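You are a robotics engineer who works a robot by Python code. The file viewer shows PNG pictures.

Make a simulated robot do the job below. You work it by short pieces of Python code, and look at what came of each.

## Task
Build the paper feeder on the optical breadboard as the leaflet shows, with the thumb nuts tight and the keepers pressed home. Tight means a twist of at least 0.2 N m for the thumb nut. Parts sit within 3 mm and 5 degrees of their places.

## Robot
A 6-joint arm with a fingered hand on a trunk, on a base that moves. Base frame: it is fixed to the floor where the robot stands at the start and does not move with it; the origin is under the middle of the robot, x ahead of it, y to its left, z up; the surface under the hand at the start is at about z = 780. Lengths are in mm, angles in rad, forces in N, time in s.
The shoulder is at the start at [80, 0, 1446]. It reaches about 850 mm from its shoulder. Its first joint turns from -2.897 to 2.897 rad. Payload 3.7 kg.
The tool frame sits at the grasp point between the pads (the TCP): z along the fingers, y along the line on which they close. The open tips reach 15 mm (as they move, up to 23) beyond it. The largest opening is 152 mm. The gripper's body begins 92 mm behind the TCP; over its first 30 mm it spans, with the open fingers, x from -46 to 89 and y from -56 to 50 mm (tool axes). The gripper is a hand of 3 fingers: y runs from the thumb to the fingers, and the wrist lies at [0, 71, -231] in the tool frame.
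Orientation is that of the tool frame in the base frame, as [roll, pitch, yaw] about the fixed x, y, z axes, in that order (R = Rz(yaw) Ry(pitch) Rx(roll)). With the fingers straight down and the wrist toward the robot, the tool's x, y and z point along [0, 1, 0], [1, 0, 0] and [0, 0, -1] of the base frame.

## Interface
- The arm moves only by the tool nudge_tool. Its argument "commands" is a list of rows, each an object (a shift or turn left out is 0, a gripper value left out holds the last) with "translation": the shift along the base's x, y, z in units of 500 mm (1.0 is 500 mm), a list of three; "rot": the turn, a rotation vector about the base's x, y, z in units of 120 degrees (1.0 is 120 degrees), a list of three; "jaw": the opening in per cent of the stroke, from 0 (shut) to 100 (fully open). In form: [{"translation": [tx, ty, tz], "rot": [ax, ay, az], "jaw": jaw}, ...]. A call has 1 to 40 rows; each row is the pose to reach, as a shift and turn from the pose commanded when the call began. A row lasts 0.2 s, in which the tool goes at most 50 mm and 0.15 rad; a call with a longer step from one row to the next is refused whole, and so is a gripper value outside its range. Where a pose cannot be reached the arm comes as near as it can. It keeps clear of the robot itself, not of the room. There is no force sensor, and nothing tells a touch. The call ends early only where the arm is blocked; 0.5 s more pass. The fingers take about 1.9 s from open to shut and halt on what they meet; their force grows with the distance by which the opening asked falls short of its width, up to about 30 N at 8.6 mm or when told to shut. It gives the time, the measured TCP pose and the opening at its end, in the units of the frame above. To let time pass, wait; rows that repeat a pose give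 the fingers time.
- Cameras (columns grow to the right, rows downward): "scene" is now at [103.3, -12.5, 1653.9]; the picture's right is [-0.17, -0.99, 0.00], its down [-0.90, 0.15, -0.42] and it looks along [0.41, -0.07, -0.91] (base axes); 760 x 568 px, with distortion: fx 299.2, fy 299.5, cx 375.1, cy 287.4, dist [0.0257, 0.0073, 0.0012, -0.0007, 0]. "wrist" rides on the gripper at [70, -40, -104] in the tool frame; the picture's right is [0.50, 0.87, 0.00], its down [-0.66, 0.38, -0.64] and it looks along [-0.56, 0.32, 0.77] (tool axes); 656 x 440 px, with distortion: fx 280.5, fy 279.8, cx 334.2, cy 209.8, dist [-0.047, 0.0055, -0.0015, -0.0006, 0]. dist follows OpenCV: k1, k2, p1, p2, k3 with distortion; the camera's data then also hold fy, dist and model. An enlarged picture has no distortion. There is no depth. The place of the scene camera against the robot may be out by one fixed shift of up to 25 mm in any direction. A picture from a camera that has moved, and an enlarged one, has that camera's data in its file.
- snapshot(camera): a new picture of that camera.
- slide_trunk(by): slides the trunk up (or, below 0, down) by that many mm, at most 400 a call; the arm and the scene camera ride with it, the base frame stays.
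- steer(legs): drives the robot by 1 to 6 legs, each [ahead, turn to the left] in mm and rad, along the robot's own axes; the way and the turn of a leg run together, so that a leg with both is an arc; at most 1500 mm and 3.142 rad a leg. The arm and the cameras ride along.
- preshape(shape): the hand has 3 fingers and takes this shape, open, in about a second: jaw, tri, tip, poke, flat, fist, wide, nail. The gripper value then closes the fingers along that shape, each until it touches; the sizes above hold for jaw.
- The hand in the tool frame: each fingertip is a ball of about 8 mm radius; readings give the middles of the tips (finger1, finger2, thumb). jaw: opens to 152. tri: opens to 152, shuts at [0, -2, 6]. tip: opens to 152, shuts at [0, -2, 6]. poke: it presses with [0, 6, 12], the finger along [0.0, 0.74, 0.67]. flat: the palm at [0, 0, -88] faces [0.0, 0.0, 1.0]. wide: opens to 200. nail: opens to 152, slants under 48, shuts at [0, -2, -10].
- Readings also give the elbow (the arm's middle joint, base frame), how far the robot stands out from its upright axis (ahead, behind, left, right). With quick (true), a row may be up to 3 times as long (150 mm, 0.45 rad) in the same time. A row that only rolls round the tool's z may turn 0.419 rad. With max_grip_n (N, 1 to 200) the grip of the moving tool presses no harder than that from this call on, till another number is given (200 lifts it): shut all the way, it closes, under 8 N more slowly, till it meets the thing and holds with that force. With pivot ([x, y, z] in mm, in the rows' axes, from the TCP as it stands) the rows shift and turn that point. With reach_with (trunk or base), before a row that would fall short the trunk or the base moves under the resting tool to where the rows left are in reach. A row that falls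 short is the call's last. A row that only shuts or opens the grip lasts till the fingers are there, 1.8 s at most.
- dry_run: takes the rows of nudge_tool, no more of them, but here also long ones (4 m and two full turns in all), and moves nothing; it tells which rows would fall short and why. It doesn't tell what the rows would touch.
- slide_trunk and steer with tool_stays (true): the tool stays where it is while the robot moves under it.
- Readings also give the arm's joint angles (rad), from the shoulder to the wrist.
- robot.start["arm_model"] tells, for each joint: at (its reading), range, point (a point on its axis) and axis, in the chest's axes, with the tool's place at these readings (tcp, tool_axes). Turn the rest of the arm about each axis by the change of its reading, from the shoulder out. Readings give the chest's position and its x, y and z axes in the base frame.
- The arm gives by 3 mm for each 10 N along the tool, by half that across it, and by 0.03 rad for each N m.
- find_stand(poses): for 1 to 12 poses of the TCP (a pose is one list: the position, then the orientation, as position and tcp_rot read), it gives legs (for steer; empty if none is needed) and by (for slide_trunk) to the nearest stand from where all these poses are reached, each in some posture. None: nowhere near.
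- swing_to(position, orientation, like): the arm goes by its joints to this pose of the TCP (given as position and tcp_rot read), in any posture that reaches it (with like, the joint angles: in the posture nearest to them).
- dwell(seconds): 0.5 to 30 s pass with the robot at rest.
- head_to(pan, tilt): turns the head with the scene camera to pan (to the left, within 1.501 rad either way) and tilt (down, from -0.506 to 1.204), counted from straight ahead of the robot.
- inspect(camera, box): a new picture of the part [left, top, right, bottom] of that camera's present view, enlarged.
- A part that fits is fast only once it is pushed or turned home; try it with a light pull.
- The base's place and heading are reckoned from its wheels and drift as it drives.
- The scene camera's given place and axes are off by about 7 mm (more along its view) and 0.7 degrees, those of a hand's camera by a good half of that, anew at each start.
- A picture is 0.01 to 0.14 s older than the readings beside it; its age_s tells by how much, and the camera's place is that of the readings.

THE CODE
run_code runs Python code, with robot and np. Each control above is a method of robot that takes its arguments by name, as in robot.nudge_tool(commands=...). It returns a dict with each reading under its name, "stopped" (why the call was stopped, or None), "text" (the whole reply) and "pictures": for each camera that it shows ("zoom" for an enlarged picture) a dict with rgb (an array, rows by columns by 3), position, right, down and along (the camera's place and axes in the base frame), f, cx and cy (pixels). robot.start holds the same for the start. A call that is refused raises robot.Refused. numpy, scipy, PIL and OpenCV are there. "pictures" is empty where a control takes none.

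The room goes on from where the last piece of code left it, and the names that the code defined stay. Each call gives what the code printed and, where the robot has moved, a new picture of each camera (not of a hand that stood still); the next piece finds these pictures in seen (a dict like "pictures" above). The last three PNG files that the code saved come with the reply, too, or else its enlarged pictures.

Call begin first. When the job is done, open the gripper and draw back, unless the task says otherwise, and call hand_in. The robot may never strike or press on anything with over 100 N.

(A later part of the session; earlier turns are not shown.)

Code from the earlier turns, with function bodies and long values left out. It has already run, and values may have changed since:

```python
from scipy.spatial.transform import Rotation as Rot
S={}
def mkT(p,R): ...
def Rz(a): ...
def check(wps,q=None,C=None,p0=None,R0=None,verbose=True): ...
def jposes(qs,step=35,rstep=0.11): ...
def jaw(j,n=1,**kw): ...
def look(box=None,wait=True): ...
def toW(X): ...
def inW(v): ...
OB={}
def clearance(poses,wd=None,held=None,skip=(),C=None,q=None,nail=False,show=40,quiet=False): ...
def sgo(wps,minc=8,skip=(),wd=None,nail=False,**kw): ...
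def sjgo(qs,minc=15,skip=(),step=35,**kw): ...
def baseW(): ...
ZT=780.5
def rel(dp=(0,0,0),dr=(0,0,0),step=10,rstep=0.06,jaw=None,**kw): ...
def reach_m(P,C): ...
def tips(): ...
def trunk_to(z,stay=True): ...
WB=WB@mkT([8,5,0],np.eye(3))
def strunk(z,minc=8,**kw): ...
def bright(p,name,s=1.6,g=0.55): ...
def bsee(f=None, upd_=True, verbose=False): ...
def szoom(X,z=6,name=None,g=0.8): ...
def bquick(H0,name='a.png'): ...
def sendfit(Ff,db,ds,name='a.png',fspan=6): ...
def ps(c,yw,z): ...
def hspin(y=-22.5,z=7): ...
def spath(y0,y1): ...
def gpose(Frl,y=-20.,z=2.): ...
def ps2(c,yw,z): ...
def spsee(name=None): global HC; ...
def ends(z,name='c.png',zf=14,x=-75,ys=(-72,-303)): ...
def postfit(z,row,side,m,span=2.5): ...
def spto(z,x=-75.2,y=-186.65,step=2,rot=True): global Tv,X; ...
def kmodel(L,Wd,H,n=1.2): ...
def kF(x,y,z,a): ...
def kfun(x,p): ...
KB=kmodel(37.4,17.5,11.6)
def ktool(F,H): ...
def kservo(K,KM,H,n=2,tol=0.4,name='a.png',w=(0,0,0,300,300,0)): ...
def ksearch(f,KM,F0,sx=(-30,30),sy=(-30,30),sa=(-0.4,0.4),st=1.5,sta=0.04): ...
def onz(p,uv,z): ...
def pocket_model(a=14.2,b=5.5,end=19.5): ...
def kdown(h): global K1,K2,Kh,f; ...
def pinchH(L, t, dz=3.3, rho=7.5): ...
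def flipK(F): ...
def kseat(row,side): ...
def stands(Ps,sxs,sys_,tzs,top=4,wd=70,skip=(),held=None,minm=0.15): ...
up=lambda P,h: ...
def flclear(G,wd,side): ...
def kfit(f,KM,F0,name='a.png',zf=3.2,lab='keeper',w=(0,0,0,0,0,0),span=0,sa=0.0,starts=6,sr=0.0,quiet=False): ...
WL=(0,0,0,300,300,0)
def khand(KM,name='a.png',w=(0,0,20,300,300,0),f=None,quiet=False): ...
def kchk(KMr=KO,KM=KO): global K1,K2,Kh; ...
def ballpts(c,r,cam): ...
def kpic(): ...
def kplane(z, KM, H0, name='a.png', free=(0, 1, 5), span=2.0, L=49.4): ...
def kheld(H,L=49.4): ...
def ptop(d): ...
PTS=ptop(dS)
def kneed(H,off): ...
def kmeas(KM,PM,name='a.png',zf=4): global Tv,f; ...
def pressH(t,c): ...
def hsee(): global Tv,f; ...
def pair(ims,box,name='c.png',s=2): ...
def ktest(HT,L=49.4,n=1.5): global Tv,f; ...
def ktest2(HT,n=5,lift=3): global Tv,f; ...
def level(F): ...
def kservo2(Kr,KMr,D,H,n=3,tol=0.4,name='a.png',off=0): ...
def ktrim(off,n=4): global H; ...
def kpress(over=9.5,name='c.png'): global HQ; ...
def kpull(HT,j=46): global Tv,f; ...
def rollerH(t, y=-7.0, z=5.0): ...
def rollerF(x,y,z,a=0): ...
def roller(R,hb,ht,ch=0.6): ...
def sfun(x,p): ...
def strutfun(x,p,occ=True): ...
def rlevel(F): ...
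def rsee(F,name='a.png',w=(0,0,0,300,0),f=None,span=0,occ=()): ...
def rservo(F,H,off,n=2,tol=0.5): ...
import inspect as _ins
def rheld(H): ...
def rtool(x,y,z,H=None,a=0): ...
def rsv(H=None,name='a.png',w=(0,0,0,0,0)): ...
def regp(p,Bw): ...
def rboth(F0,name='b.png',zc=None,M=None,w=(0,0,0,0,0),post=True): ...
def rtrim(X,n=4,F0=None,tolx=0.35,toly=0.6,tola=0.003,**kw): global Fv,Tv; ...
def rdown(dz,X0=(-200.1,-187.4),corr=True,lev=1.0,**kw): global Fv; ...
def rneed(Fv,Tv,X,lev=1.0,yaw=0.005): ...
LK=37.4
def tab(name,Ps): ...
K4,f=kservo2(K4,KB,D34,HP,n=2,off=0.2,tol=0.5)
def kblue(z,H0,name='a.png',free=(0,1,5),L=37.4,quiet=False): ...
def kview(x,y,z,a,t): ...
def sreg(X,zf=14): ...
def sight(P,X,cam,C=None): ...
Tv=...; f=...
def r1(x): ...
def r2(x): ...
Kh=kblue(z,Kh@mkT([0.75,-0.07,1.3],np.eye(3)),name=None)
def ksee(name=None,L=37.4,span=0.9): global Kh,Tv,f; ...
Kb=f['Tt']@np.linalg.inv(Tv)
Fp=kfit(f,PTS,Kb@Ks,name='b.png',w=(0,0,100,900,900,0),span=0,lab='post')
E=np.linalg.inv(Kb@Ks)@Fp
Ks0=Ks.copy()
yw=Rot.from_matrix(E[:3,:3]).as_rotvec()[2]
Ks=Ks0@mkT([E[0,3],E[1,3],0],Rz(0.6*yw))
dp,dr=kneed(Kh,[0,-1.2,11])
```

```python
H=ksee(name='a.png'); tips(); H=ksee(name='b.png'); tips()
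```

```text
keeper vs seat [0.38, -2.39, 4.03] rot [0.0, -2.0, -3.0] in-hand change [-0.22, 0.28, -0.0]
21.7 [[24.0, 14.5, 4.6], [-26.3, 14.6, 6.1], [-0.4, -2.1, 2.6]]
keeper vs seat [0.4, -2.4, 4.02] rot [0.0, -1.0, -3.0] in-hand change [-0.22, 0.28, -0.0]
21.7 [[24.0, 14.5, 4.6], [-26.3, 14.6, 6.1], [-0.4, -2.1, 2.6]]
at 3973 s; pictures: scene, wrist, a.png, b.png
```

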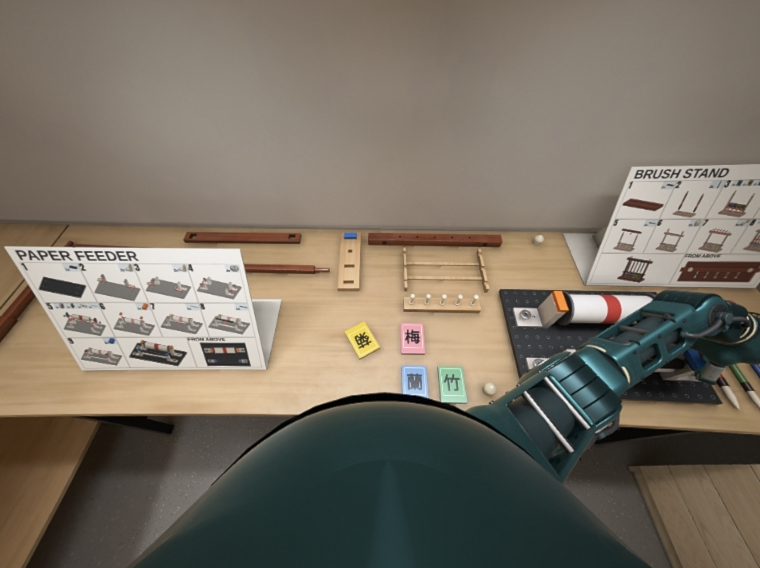

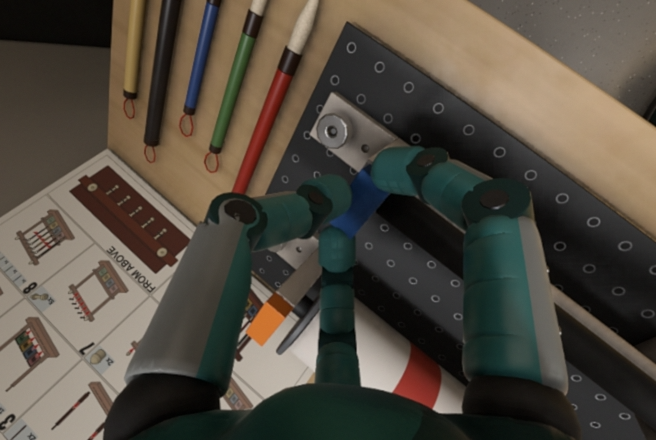

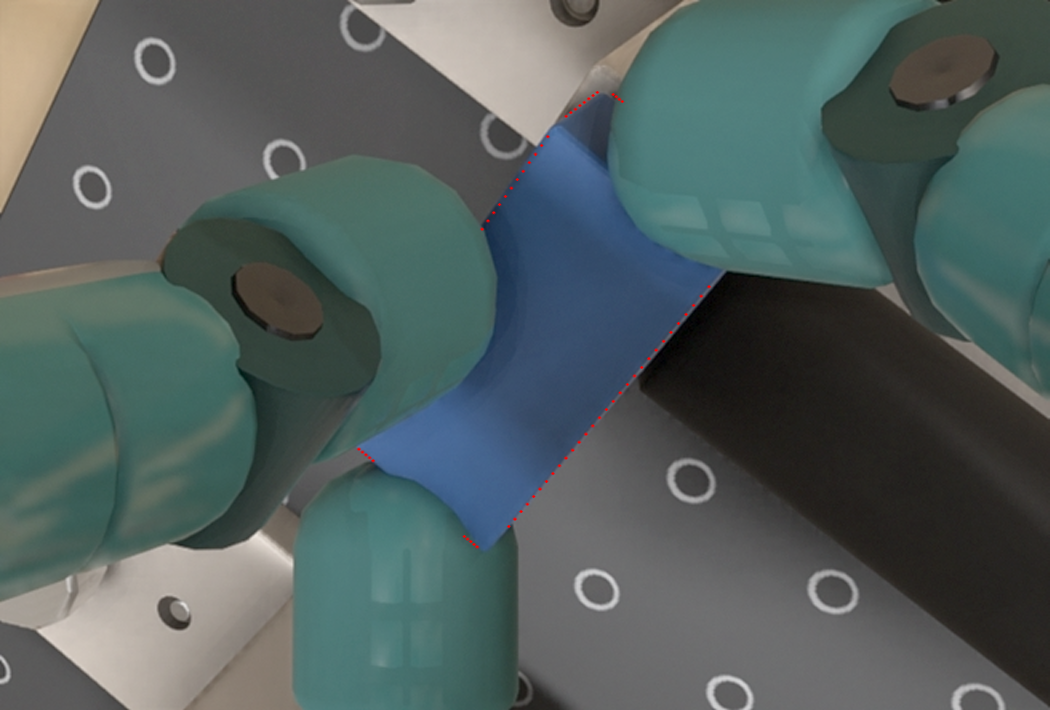

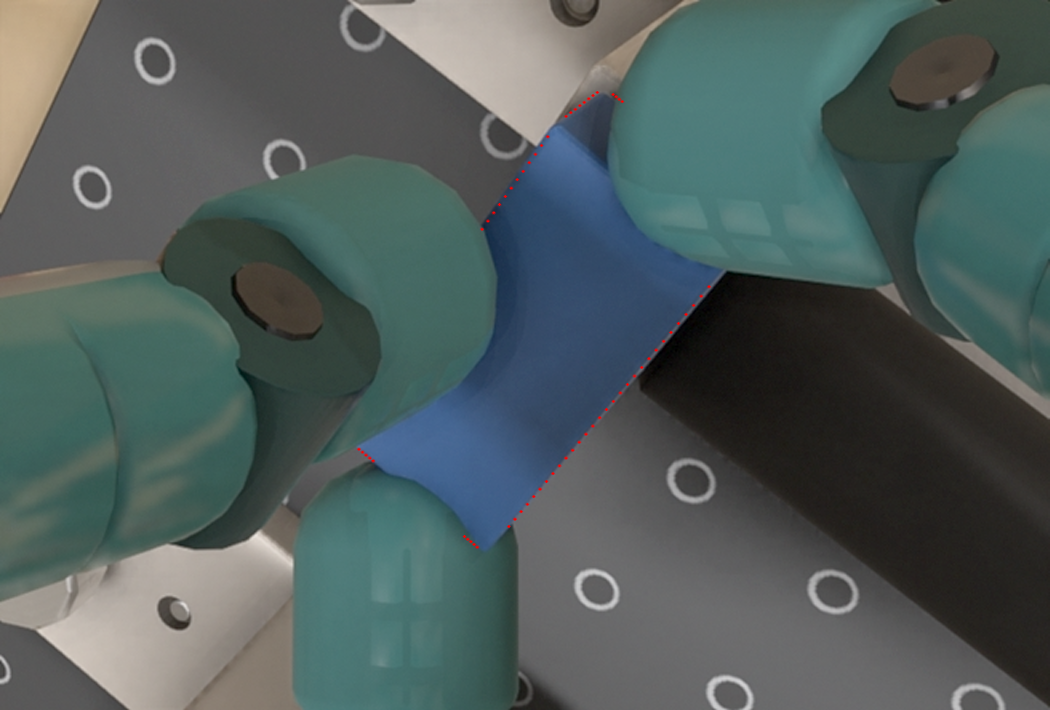

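```python
dp,dr=kneed(Kh,[0.1,-0.4,3.3]); rel(dp,step=1); H=ksee(name='a.png'); tips()
```

```text
keeper vs seat [0.65, 0.14, 3.92] rot [0.0, -1.0, -3.0] in-hand change [-0.47, 0.24, -0.0]
21.6 [[22.9, 13.9, 4.6], [-26.3, 14.6, 6.1], [-0.4, -2.1, 2.6]]
at 3979 s; pictures: scene, wrist, a.png
```

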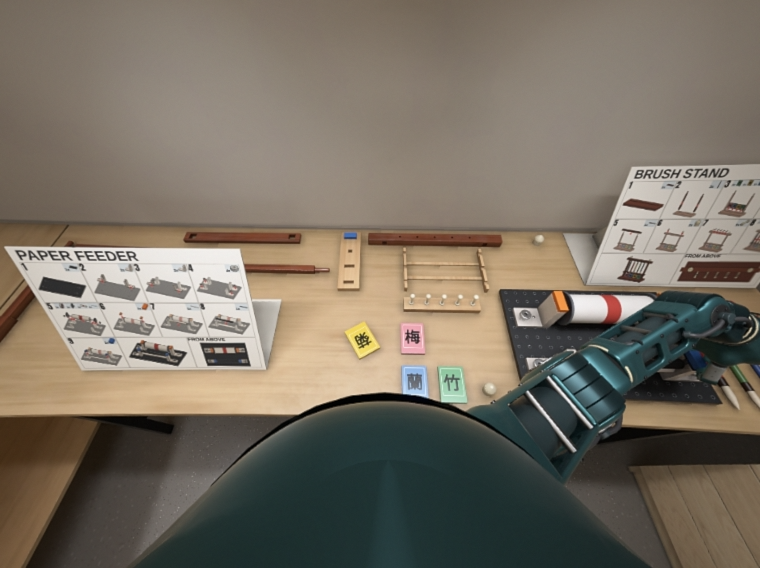

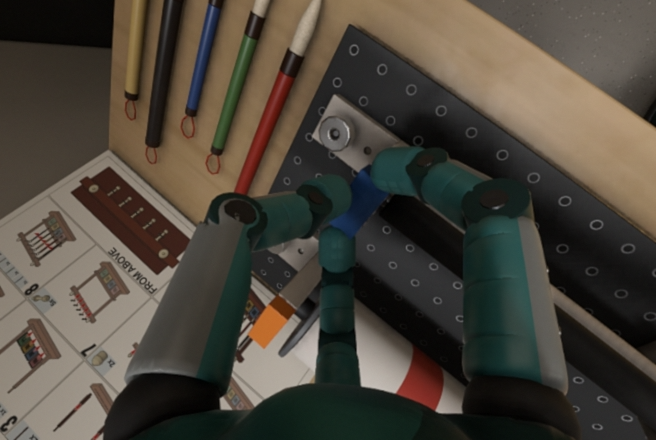

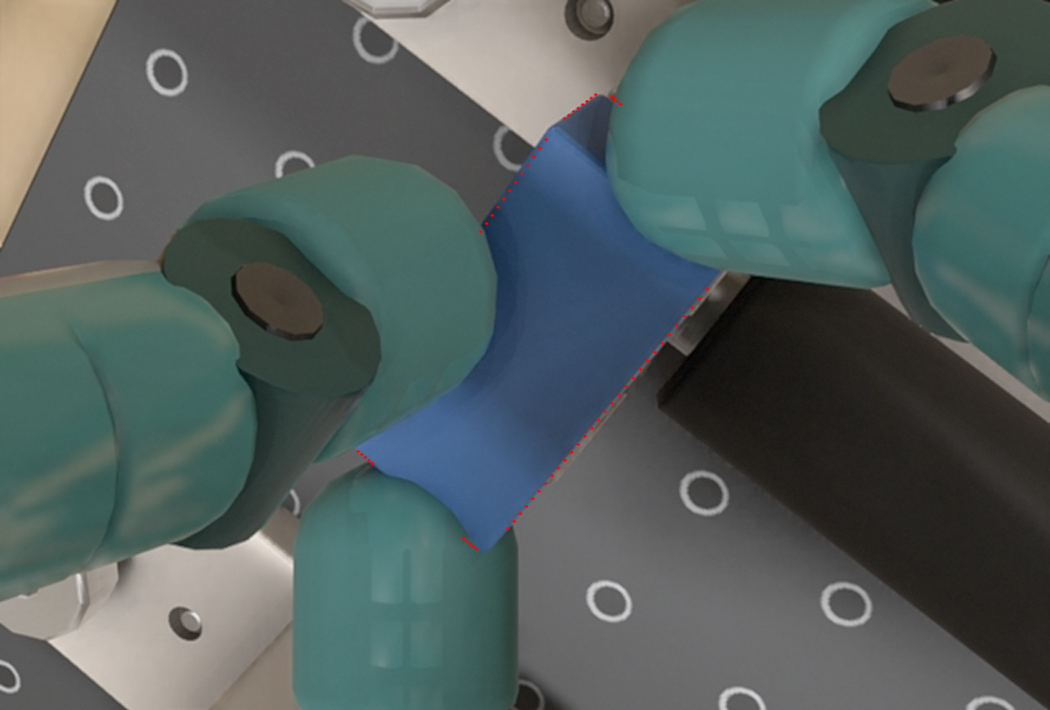

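```python
dp,dr=kneed(Kh,[0.2,-0.3,0.6]); rel(dp,step=1); H=ksee(name='a.png'); tips()
```

```text
keeper vs seat [0.39, -0.4, 1.47] rot [0.0, -2.0, -4.0] in-hand change [-0.23, 0.34, 0.0]
21.4 [[23.7, 14.2, 5.9], [-26.3, 14.6, 6.1], [-0.4, -2.1, 2.6]]
at 3985 s; pictures: scene, wrist, a.png
```

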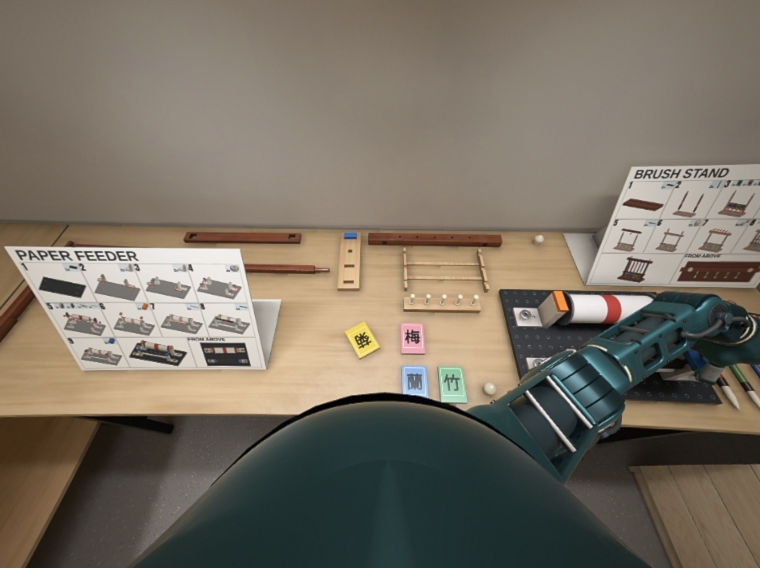

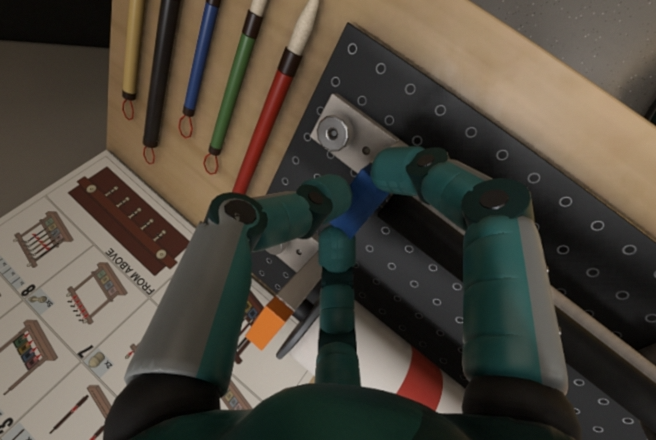

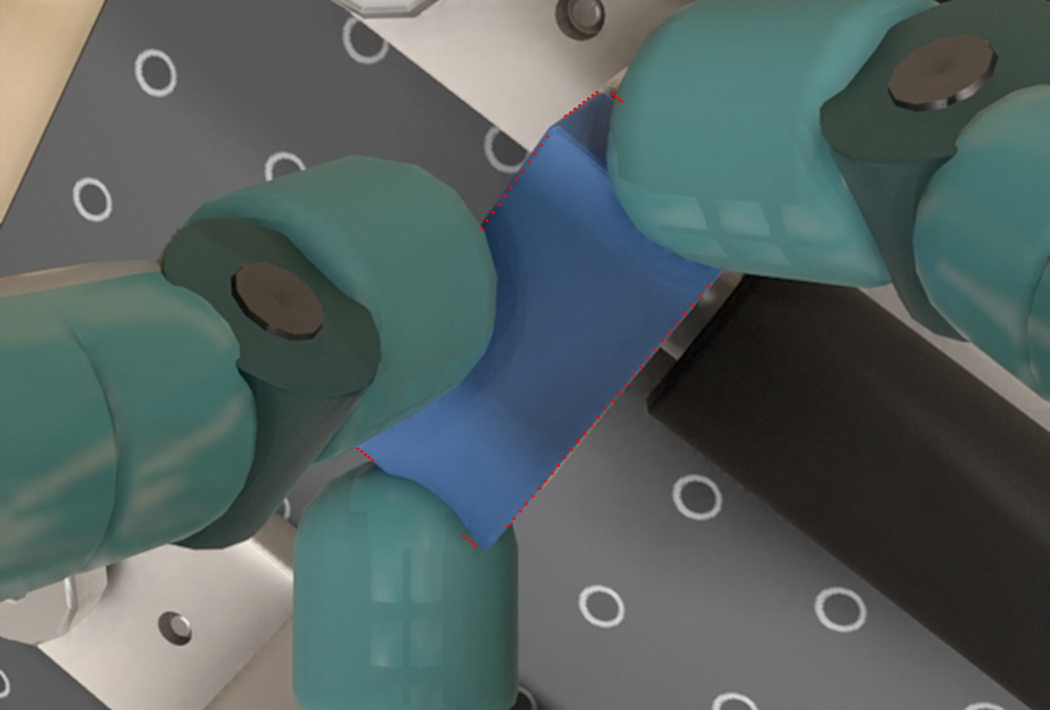

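```python
rel([0,0,-1.6],step=0.8); H=ksee(name='a.png'); tips()
jaw(38,2,max_grip_n=20); tips(); S['held']=None
rel([0,0,6],step=2)
def kchk(name='b.png',KM=None,w=(0,0,0,0,0,0)):
    global Tv,f
    Tv,f=bsee(); Kb=f['Tt']@np.linalg.inv(Tv)
    Fp=kfit(f,KB if KM is None else KM,Kb@Ks,name=name,w=w,span=1.2,quiet=True); E=np.linalg.inv(Kb@Ks)@Fp; print('keeper vs seat',E[:3,3].round(2),(Rot.from_matrix(E[:3,:3]).as_rotvec()*1000).round()); return E
Tv,f=bsee(); dp,dr=kneed(Kh,[0,0,22]); rel(dp,step=5); dp,dr=kneed(Kh,[0,0,0]); rel(Ks[:3,:3]@[0,-22,0],step=8)
E=kchk()
```

```text
keeper vs seat [0.31, -0.99, -0.04] rot [0.0, -0.0, -4.0] in-hand change [-0.41, 0.47, 0.0]
21.6 [[23.7, 14.2, 5.9], [-26.3, 14.6, 6.1], [-0.4, -2.1, 2.6]]
58.2 [[31.6, 19.4, 5.9], [-33.3, 19.2, 5.8], [0.1, -37.3, 6.7]]
keeper vs seat [ 0.49 -1.52  1.54] [  4. -31.   8.]
at 3997 s; pictures: scene, wrist, a.png, b.png
```

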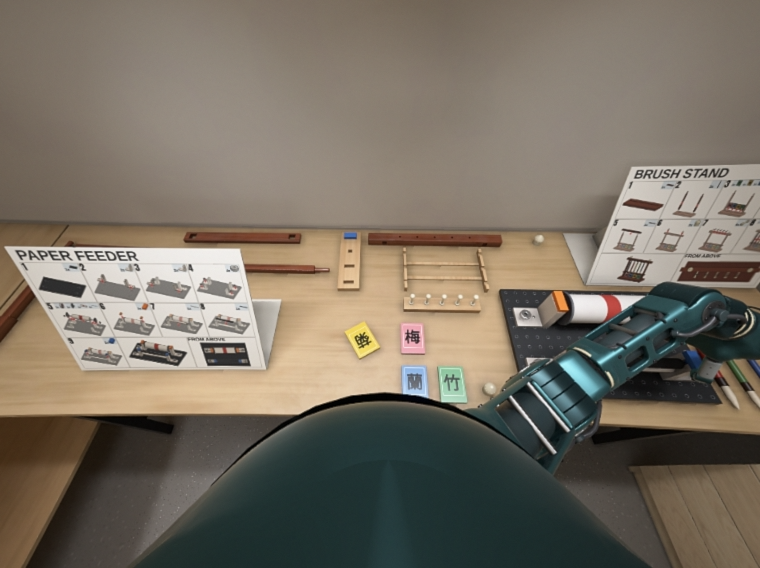

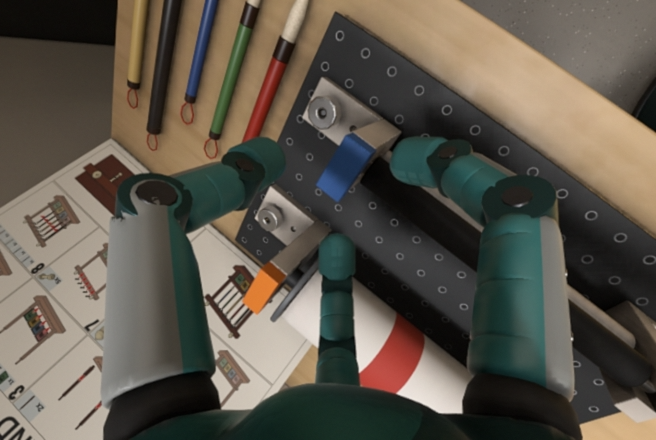

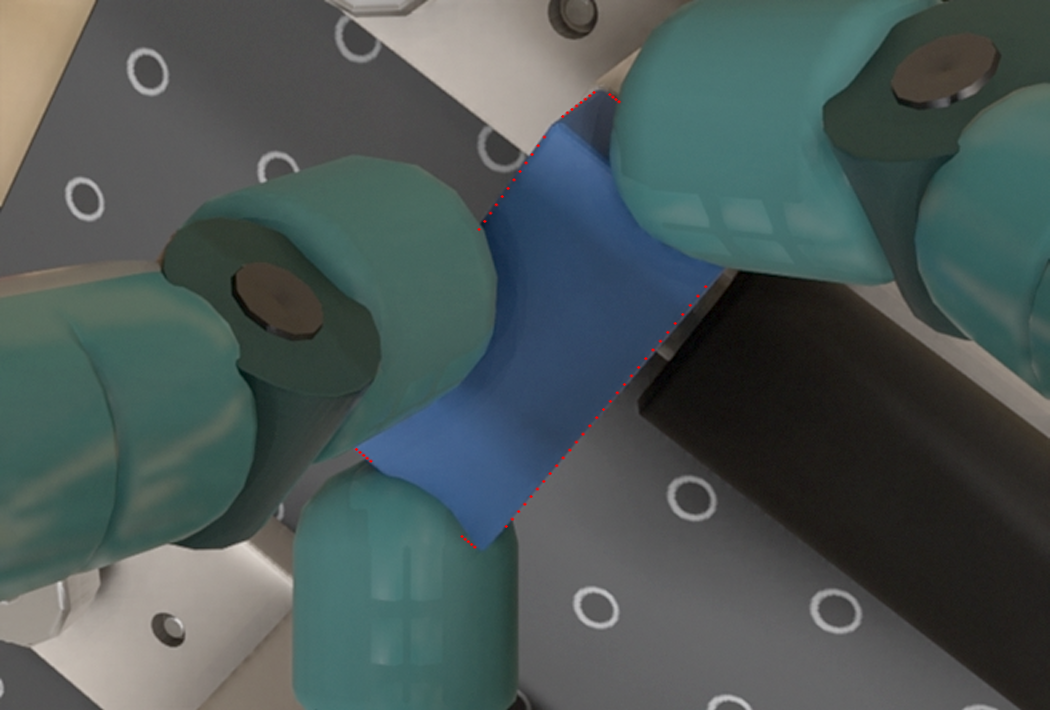

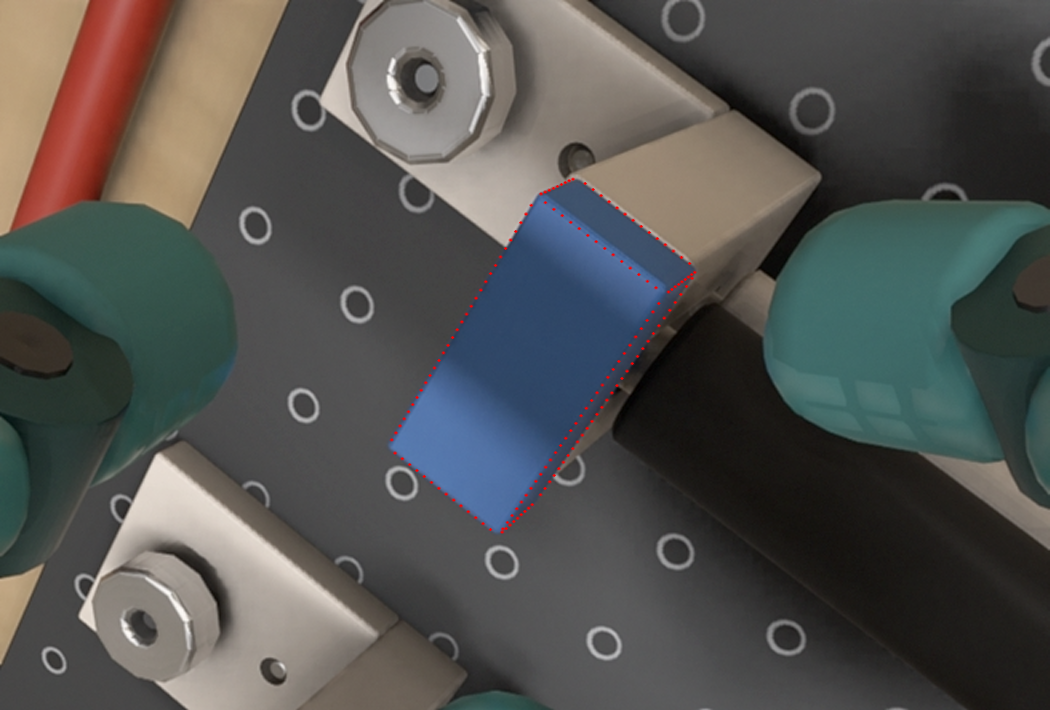

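```python
OB['kSR']=('b',np.linalg.inv(WB)@Ks@mkT([0,-0.8,-6],np.eye(3)),np.array([18.7,8.75,5.9]))
HQ=pressH(0.2,[0,2.6,6.2])@mkT([0,1.8,0],np.eye(3)); P=ktool(Ks,HQ)
b=baseW(); tab('press',[up(P,-10),P,up(P,25)])
HT=pinchH(LK,0.3,dz=3.5); P=ktool(Ks,HT); tab('pull',[P,up(P,25)])
tab('now',[(S['p'],S['R'])])
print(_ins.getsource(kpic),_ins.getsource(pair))
```

```text
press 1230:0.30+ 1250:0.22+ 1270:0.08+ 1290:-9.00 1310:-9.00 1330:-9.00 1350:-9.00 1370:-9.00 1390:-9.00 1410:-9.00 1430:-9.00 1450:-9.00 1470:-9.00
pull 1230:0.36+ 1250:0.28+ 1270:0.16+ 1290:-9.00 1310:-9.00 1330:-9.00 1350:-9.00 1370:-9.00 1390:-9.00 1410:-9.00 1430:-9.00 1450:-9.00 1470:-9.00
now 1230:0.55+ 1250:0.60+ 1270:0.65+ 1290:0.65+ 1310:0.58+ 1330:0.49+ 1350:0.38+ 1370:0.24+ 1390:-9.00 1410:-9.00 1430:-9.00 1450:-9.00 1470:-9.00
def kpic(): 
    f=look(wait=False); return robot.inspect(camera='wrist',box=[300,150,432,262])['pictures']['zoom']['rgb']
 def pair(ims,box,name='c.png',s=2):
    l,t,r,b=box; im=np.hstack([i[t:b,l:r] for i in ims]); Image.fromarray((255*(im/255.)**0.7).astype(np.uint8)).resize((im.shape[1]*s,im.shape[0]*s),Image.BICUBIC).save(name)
at 3997 s; pictures: none, as the robot has not moved
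```

```python
sgo([(S['p']+[0,0,15],S['R'])],minc=5)
strunk(1225); print(S['C'][2,3],S['q'])
kpress(name='c.png')
```

```text
clear: kSR 30(f20@0)
1224.7 [ 1.04  0.81  0.    1.2  -0.67 -1.   -2.5 ]
clear: 
0.1 [[5.4, 2.7, 5.6], [-5.4, 2.8, 5.3], [0.2, -5.2, 5.5]]
tips vs seat [1.12, -7.82, 45.82] rot [301.0, -7.0, -23.0] [[5.4, 2.7, 5.6], [-5.4, 2.8, 5.3], [0.2, -5.2, 5.5]]
tips vs seat [-0.75, -1.24, 19.89] rot [-1.0, 4.0, -0.0] [[5.4, 2.7, 5.6], [-5.4, 2.8, 5.3], [0.2, -5.2, 5.5]]
tips vs seat [0.91, -0.51, 7.95] rot [-1.0, -6.0, 1.0] [[5.4, 2.7, 5.6], [-5.4, 2.8, 5.3], [0.2, -5.2, 5.5]]
tips vs seat [0.89, 0.9, 3.72] rot [-1.0, -6.0, 0.0] [[5.4, 2.7, 5.6], [-5.4, 2.8, 5.3], [0.2, -5.2, 5.5]]
tips vs seat [0.76, -0.0, 3.4] rot [-2.0, 3.0, 0.0] [[5.4, 2.7, 5.6], [-5.4, 2.8, 5.3], [0.2, -5.2, 5.5]]
tips vs seat [0.78, 1.09, 0.63] rot [6.0, 4.0, 1.0] [[5.3, 3.0, 5.5], [-5.4, 2.8, 5.3], [0.2, -5.2, 5.5]]
overtravel 10.1
tips vs seat [0.22, 0.88, 20.3] rot [-2.0, 4.0, 0.0] [[6.3, 3.9, 6.2], [-5.4, 2.8, 5.3], [0.2, -5.2, 5.5]]
at 4017 s; pictures: scene, wrist, c.png
```

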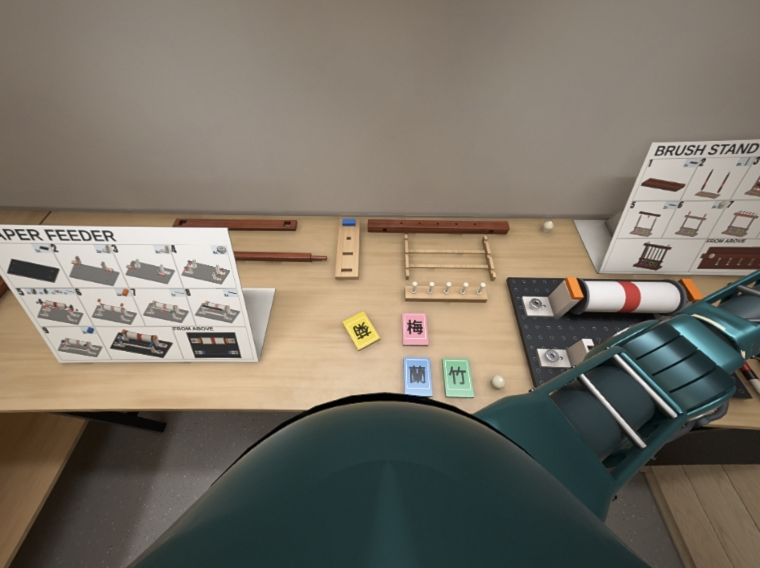

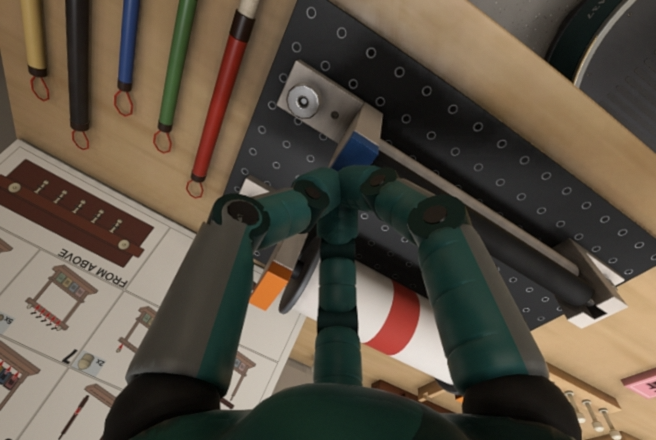

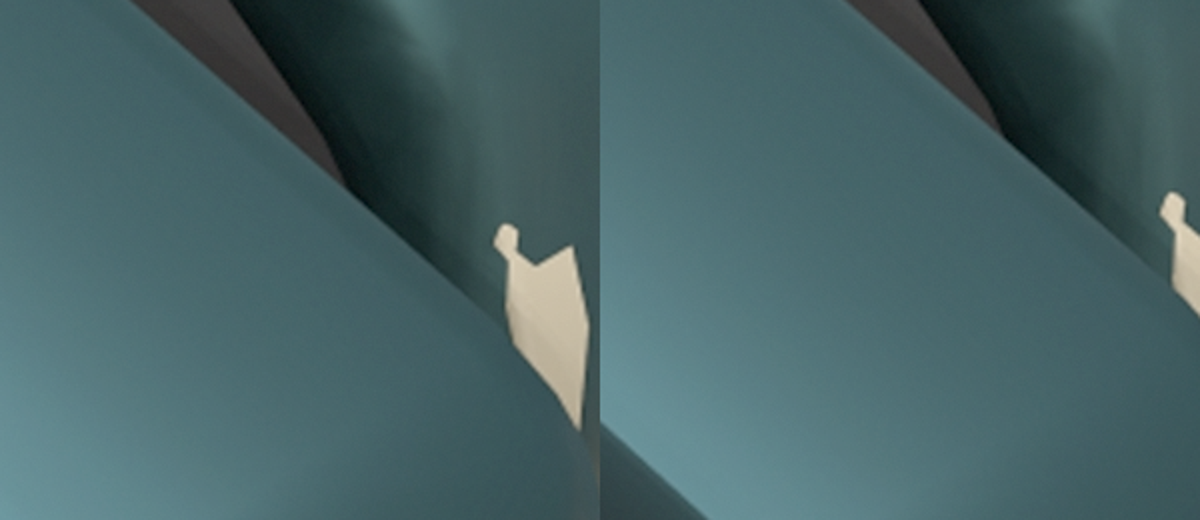

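```python
jaw(38,1,max_grip_n=20); tips()
HT=pinchH(LK,0.3,dz=3.5)
Tv,f=bsee(); dp,dr=kneed(HT,[0,-18,22]); rel(dp,dr,step=8)
E=kchk('a.png'); E=kchk(None,w=(0,0,100,900,900,0))
Ksn=Ks.copy(); Ks=Ks@mkT([E[0,3],E[1,3],0],np.eye(3))
kpull(HT,38)
```

```text
57.5 [[31.9, 18.3, 6.2], [-31.6, 18.6, 6.3], [0.0, -36.6, 6.8]]
keeper vs seat [1.38 0.01 2.84] [ 6. -9. 14.]
keeper vs seat [ 1.17 -0.    2.42] [ 0. -0. 15.]
57.5 [[31.9, 18.3, 6.2], [-31.6, 18.6, 6.3], [0.0, -36.6, 6.8]]
err [ 0.4  -0.42 -0.39]
20.3 [[24.5, 14.0, 6.2], [-26.0, 15.1, 5.9], [0.4, -3.2, 4.0]]
20.3 [[24.5, 14.0, 6.2], [-26.0, 15.1, 5.9], [0.4, -3.2, 4.0]]
19.9 [[24.9, 14.3, 6.4], [-26.0, 15.1, 5.9], [0.4, -3.2, 4.0]]
hand rose 1.5609227295163848
58.8 [[32.8, 18.7, 5.9], [-31.5, 18.9, 6.1], [-0.5, -36.5, 5.9]]
at 4038 s; pictures: scene, wrist, a.png, c.png, b.png
```

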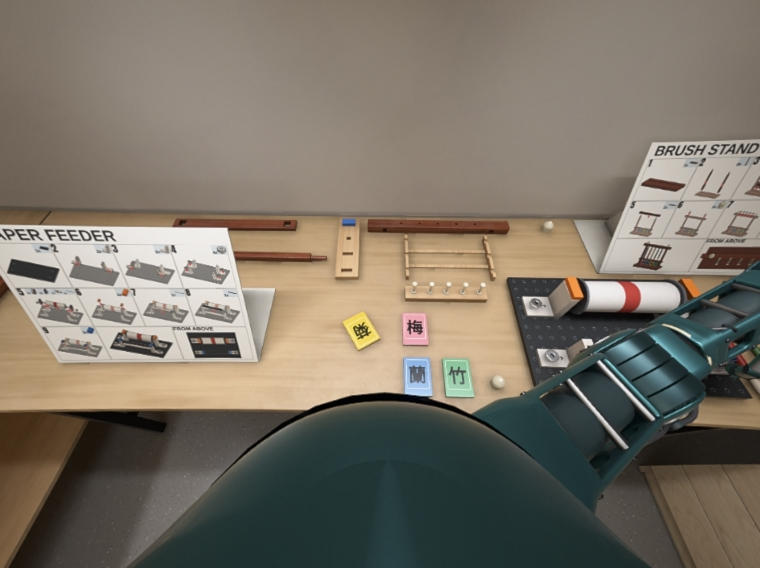

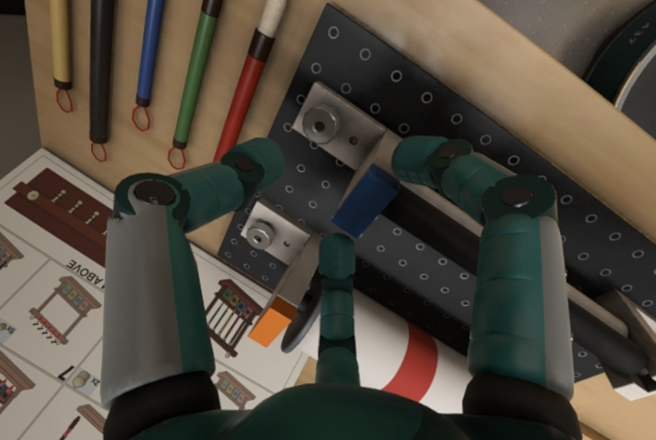

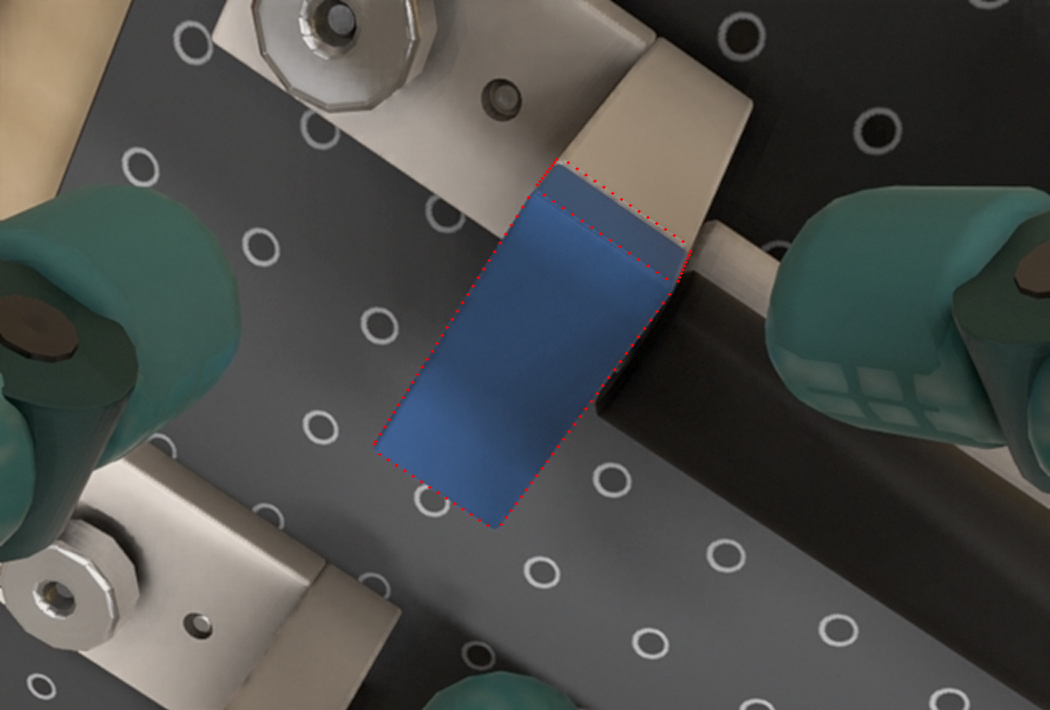

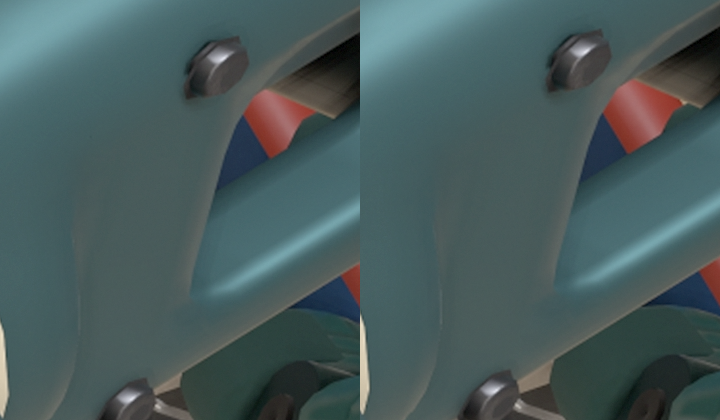

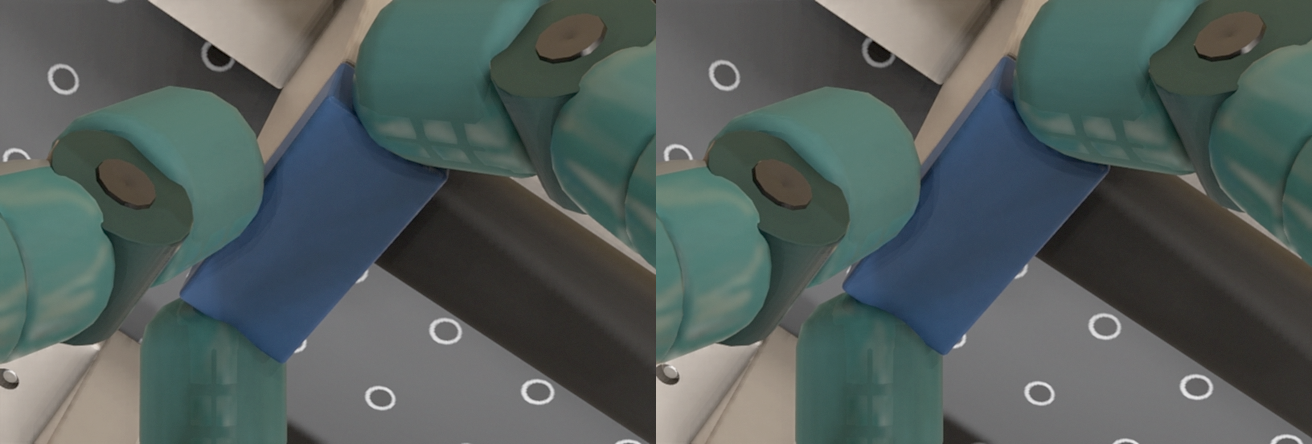

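```python
KsR=Ksn.copy()
rel([0,0,25],step=5); jaw(36,1)
sgo([(S['p']+[0,0,45],S['R'])])
strunk(1240)
HP=pinchH(LK,0.8,dz=1.3); KR=HP[:3,:3]
Pa=ktool(kF(-190,-20,960,-3.0),pinchH(LK,0.5))
check([Pa]); sgo([Pa],step=28,rstep=0.08)
trunk_to(1285,False)
Pm=ktool(kF(-60,250,960,-2.2),HP); print(reach_m(Pm,S['C']))
Ph=ktool(K4@mkT([0,-35,45],np.eye(3)),HP); print(reach_m(Ph,S['C']))
qs=[reach_m(Pm,S['C'])[1],reach_m(Ph,S['C'])[1]]
clearance(jposes(qs,15,0.08),show=80); print([toW(p[0]).round().tolist() for p in jposes(qs,80,0.5)])
```

```text
clear: kSR 32(f20@0)
wp [ 412. -442.  969.] q [ 0.66  0.36  2.26 -0.72 -1.56 -2.78] marg 0.22 elbow [ 287. -161.  929.] wrist [ 406. -270. 1138.]
margin 0.22 jump 0.14
clear: 
(np.float64(0.09384254391256483), array([-0.17, -0.06,  0.  ,  2.32, -0.98, -1.07, -2.45]))
(np.float64(0.5248854799059941), array([-0.2 ,  0.37,  0.  ,  1.31, -0.8 , -0.27, -2.34]))
clear: krack 30(f20@45), bar1 38(f10@45), wall 43(th0@45), table 60(f10@45), post1t 75(f21@45)
[[-151.0, 5.0, 1008.0], [-119.0, 47.0, 999.0], [-93.0, 93.0, 991.0], [-74.0, 142.0, 984.0], [-61.0, 193.0, 978.0], [-55.0, 246.0, 974.0], [-13.0, 267.0, 960.0], [26.0, 290.0, 944.0], [61.0, 315.0, 928.0], [93.0, 341.0, 912.0], [120.0, 368.0, 897.0], [143.0, 396.0, 881.0], [162.0, 424.0, 867.0]]
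at 4046 s; pictures: scene, wrist
```

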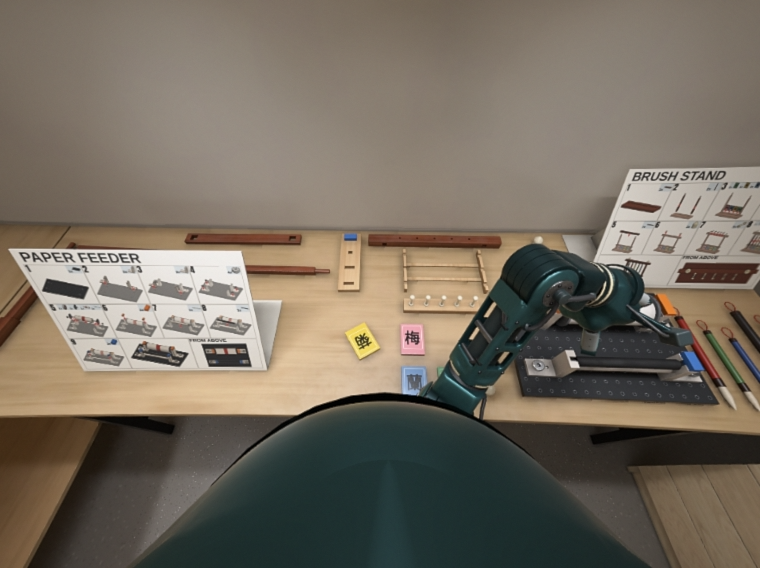

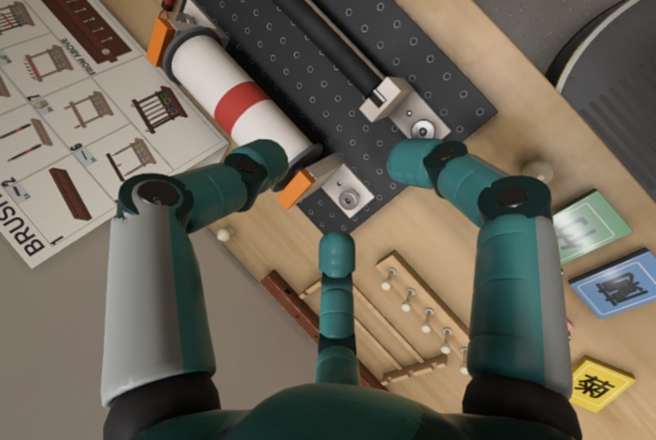

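```python
szoom(KsR[:3,3],12,'c.png')
Pm=ktool(kF(10,240,960,-2.2),HP); qs=[reach_m(Pm,S['C'])[1],reach_m(Ph,S['C'])[1]]; print(qs)
sjgo(qs,step=25)
f=look()
K4=level(kfit(f,KB,K4,w=WL,span=3,sa=0.025,name='a.png')); bright(f,'b.png'); tips()
```

```text
[array([-0.09,  0.13,  0.  ,  2.09, -0.93, -1.  , -2.45]), array([-0.2 ,  0.37,  0.  ,  1.31, -0.8 , -0.27, -2.34])]
clear: krack 30(f20@44), bar1 38(f10@44)
keeper W [190.98 424.17 808.3 ] yaw -1.541 in tool [ 2.81 23.18 63.07] rot [ 6. -4. -5.] fit 128/162
55.1 [[31.4, 18.7, 6.5], [-30.0, 17.8, 6.1], [0.8, -35.3, 6.7]]
at 4053 s; pictures: scene, wrist, c.png, a.png, b.png
```

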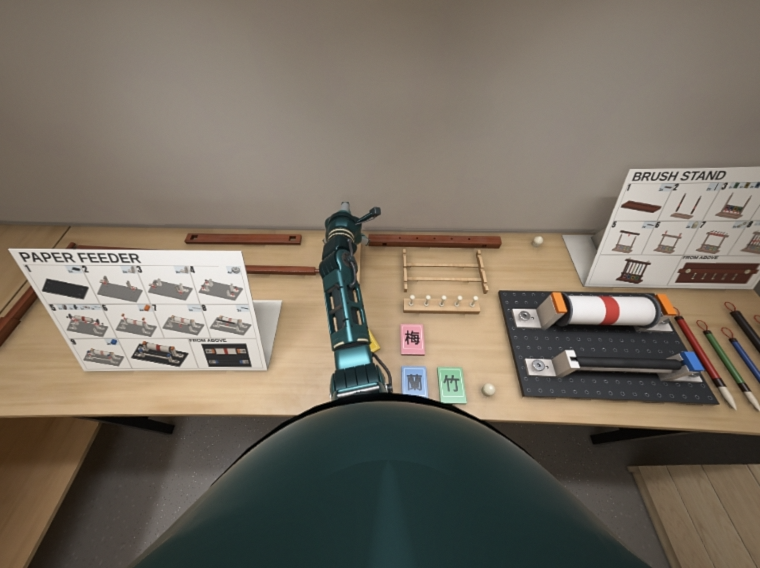

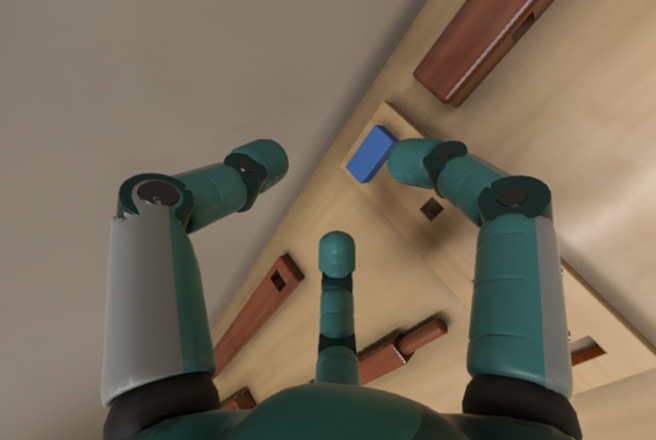

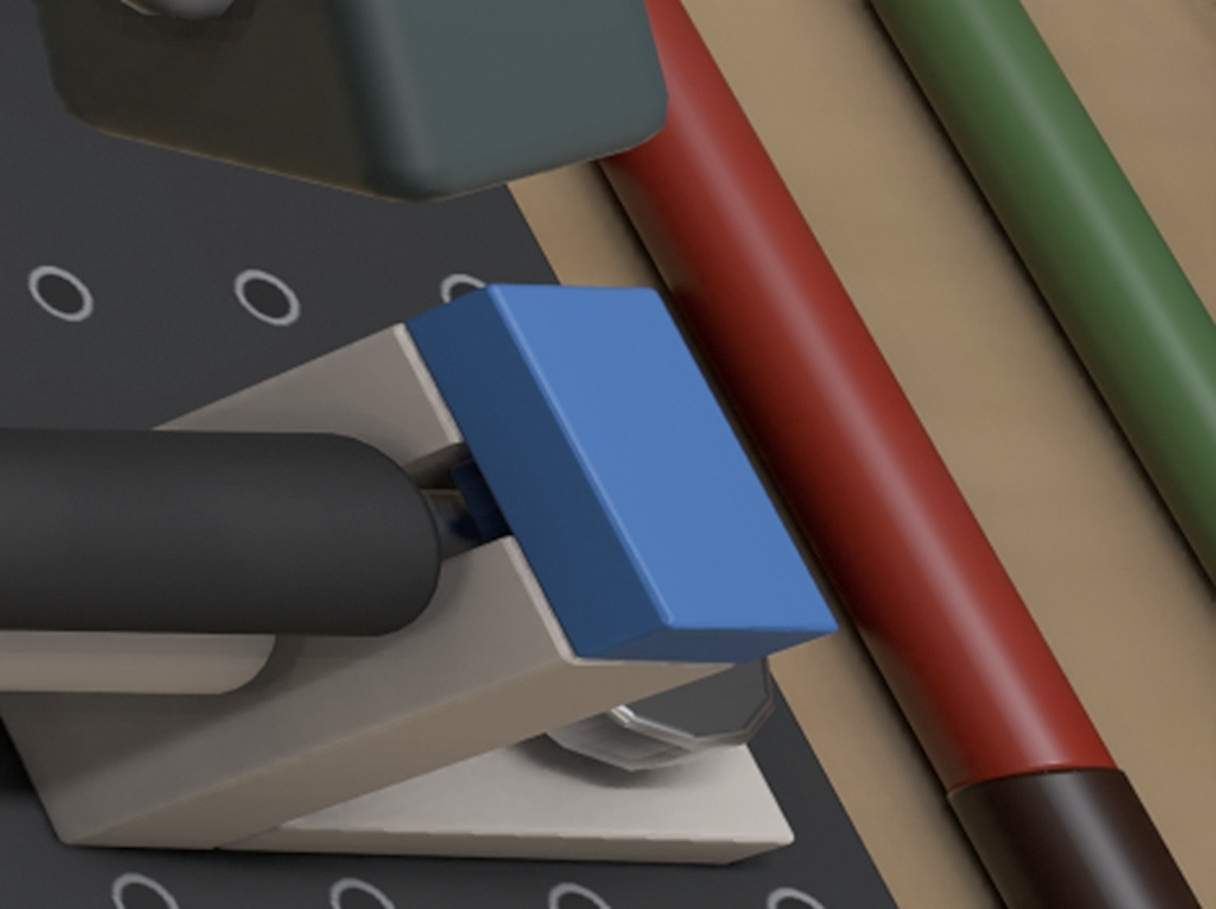

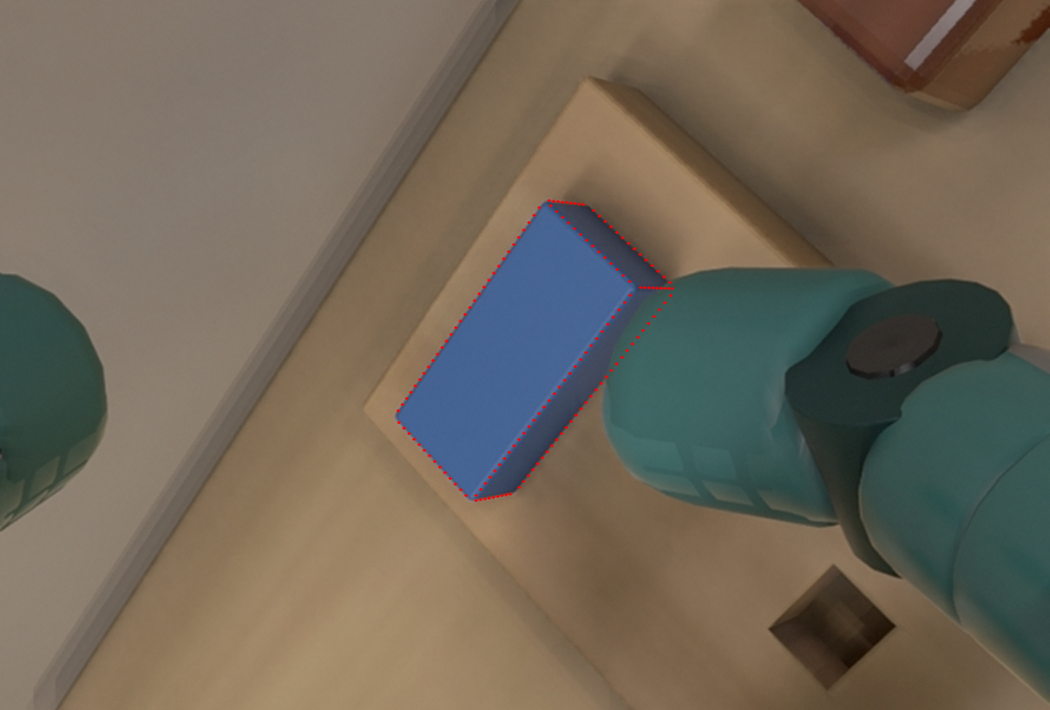

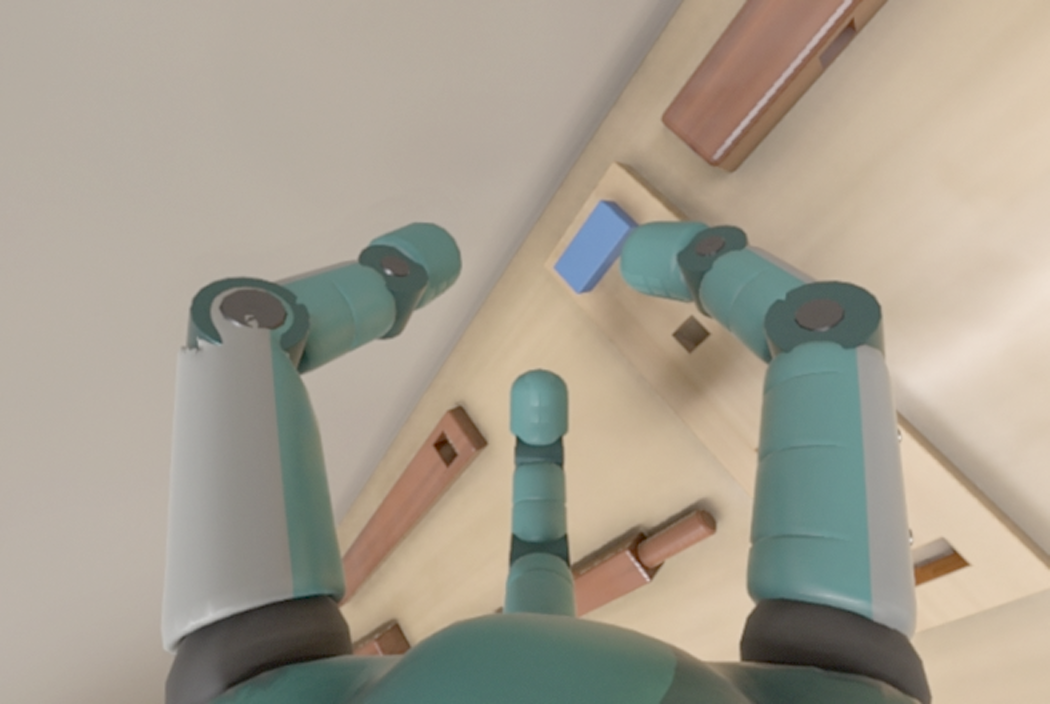

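```python
HP=pinchH(LK,0.8,dz=1.1); KR=HP[:3,:3]
def kgo(off,step=6,fit=True,name='a.png'):
    global K4,f
    T=K4@mkT(off,np.eye(3))@np.linalg.inv(HP); dp=T[:3,3]-f['Tt'][:3,3]; dr=Rot.from_matrix(T[:3,:3]@f['Tt'][:3,:3].T).as_rotvec(); rel(dp,dr,step=step)
    f=look(); Kn=kfit(f,KB,K4,w=WL,span=1.2,starts=3,name=name)
    if fit: K4=level(Kn)
    print('  hand vs keeper',(np.linalg.inv(K4)@f['Tt']@HP)[:3,3].round(2))
kgo([0,-18,22])
for u,zz in (((683,0),ZT),((340,524),ZT)):
    pass
bright(f,'b.png'); szoom(inW([230,424,840]),8,'c.png')
```

```text
keeper W [191.39 424.64 808.63] yaw -1.543 in tool [-1.04 17.54 33.61] rot [5. 5. 1.] fit 121/162
  hand vs keeper [  1.2  -18.07  22.1 ]
at 4055 s; pictures: scene, wrist, a.png, b.png, c.png
```

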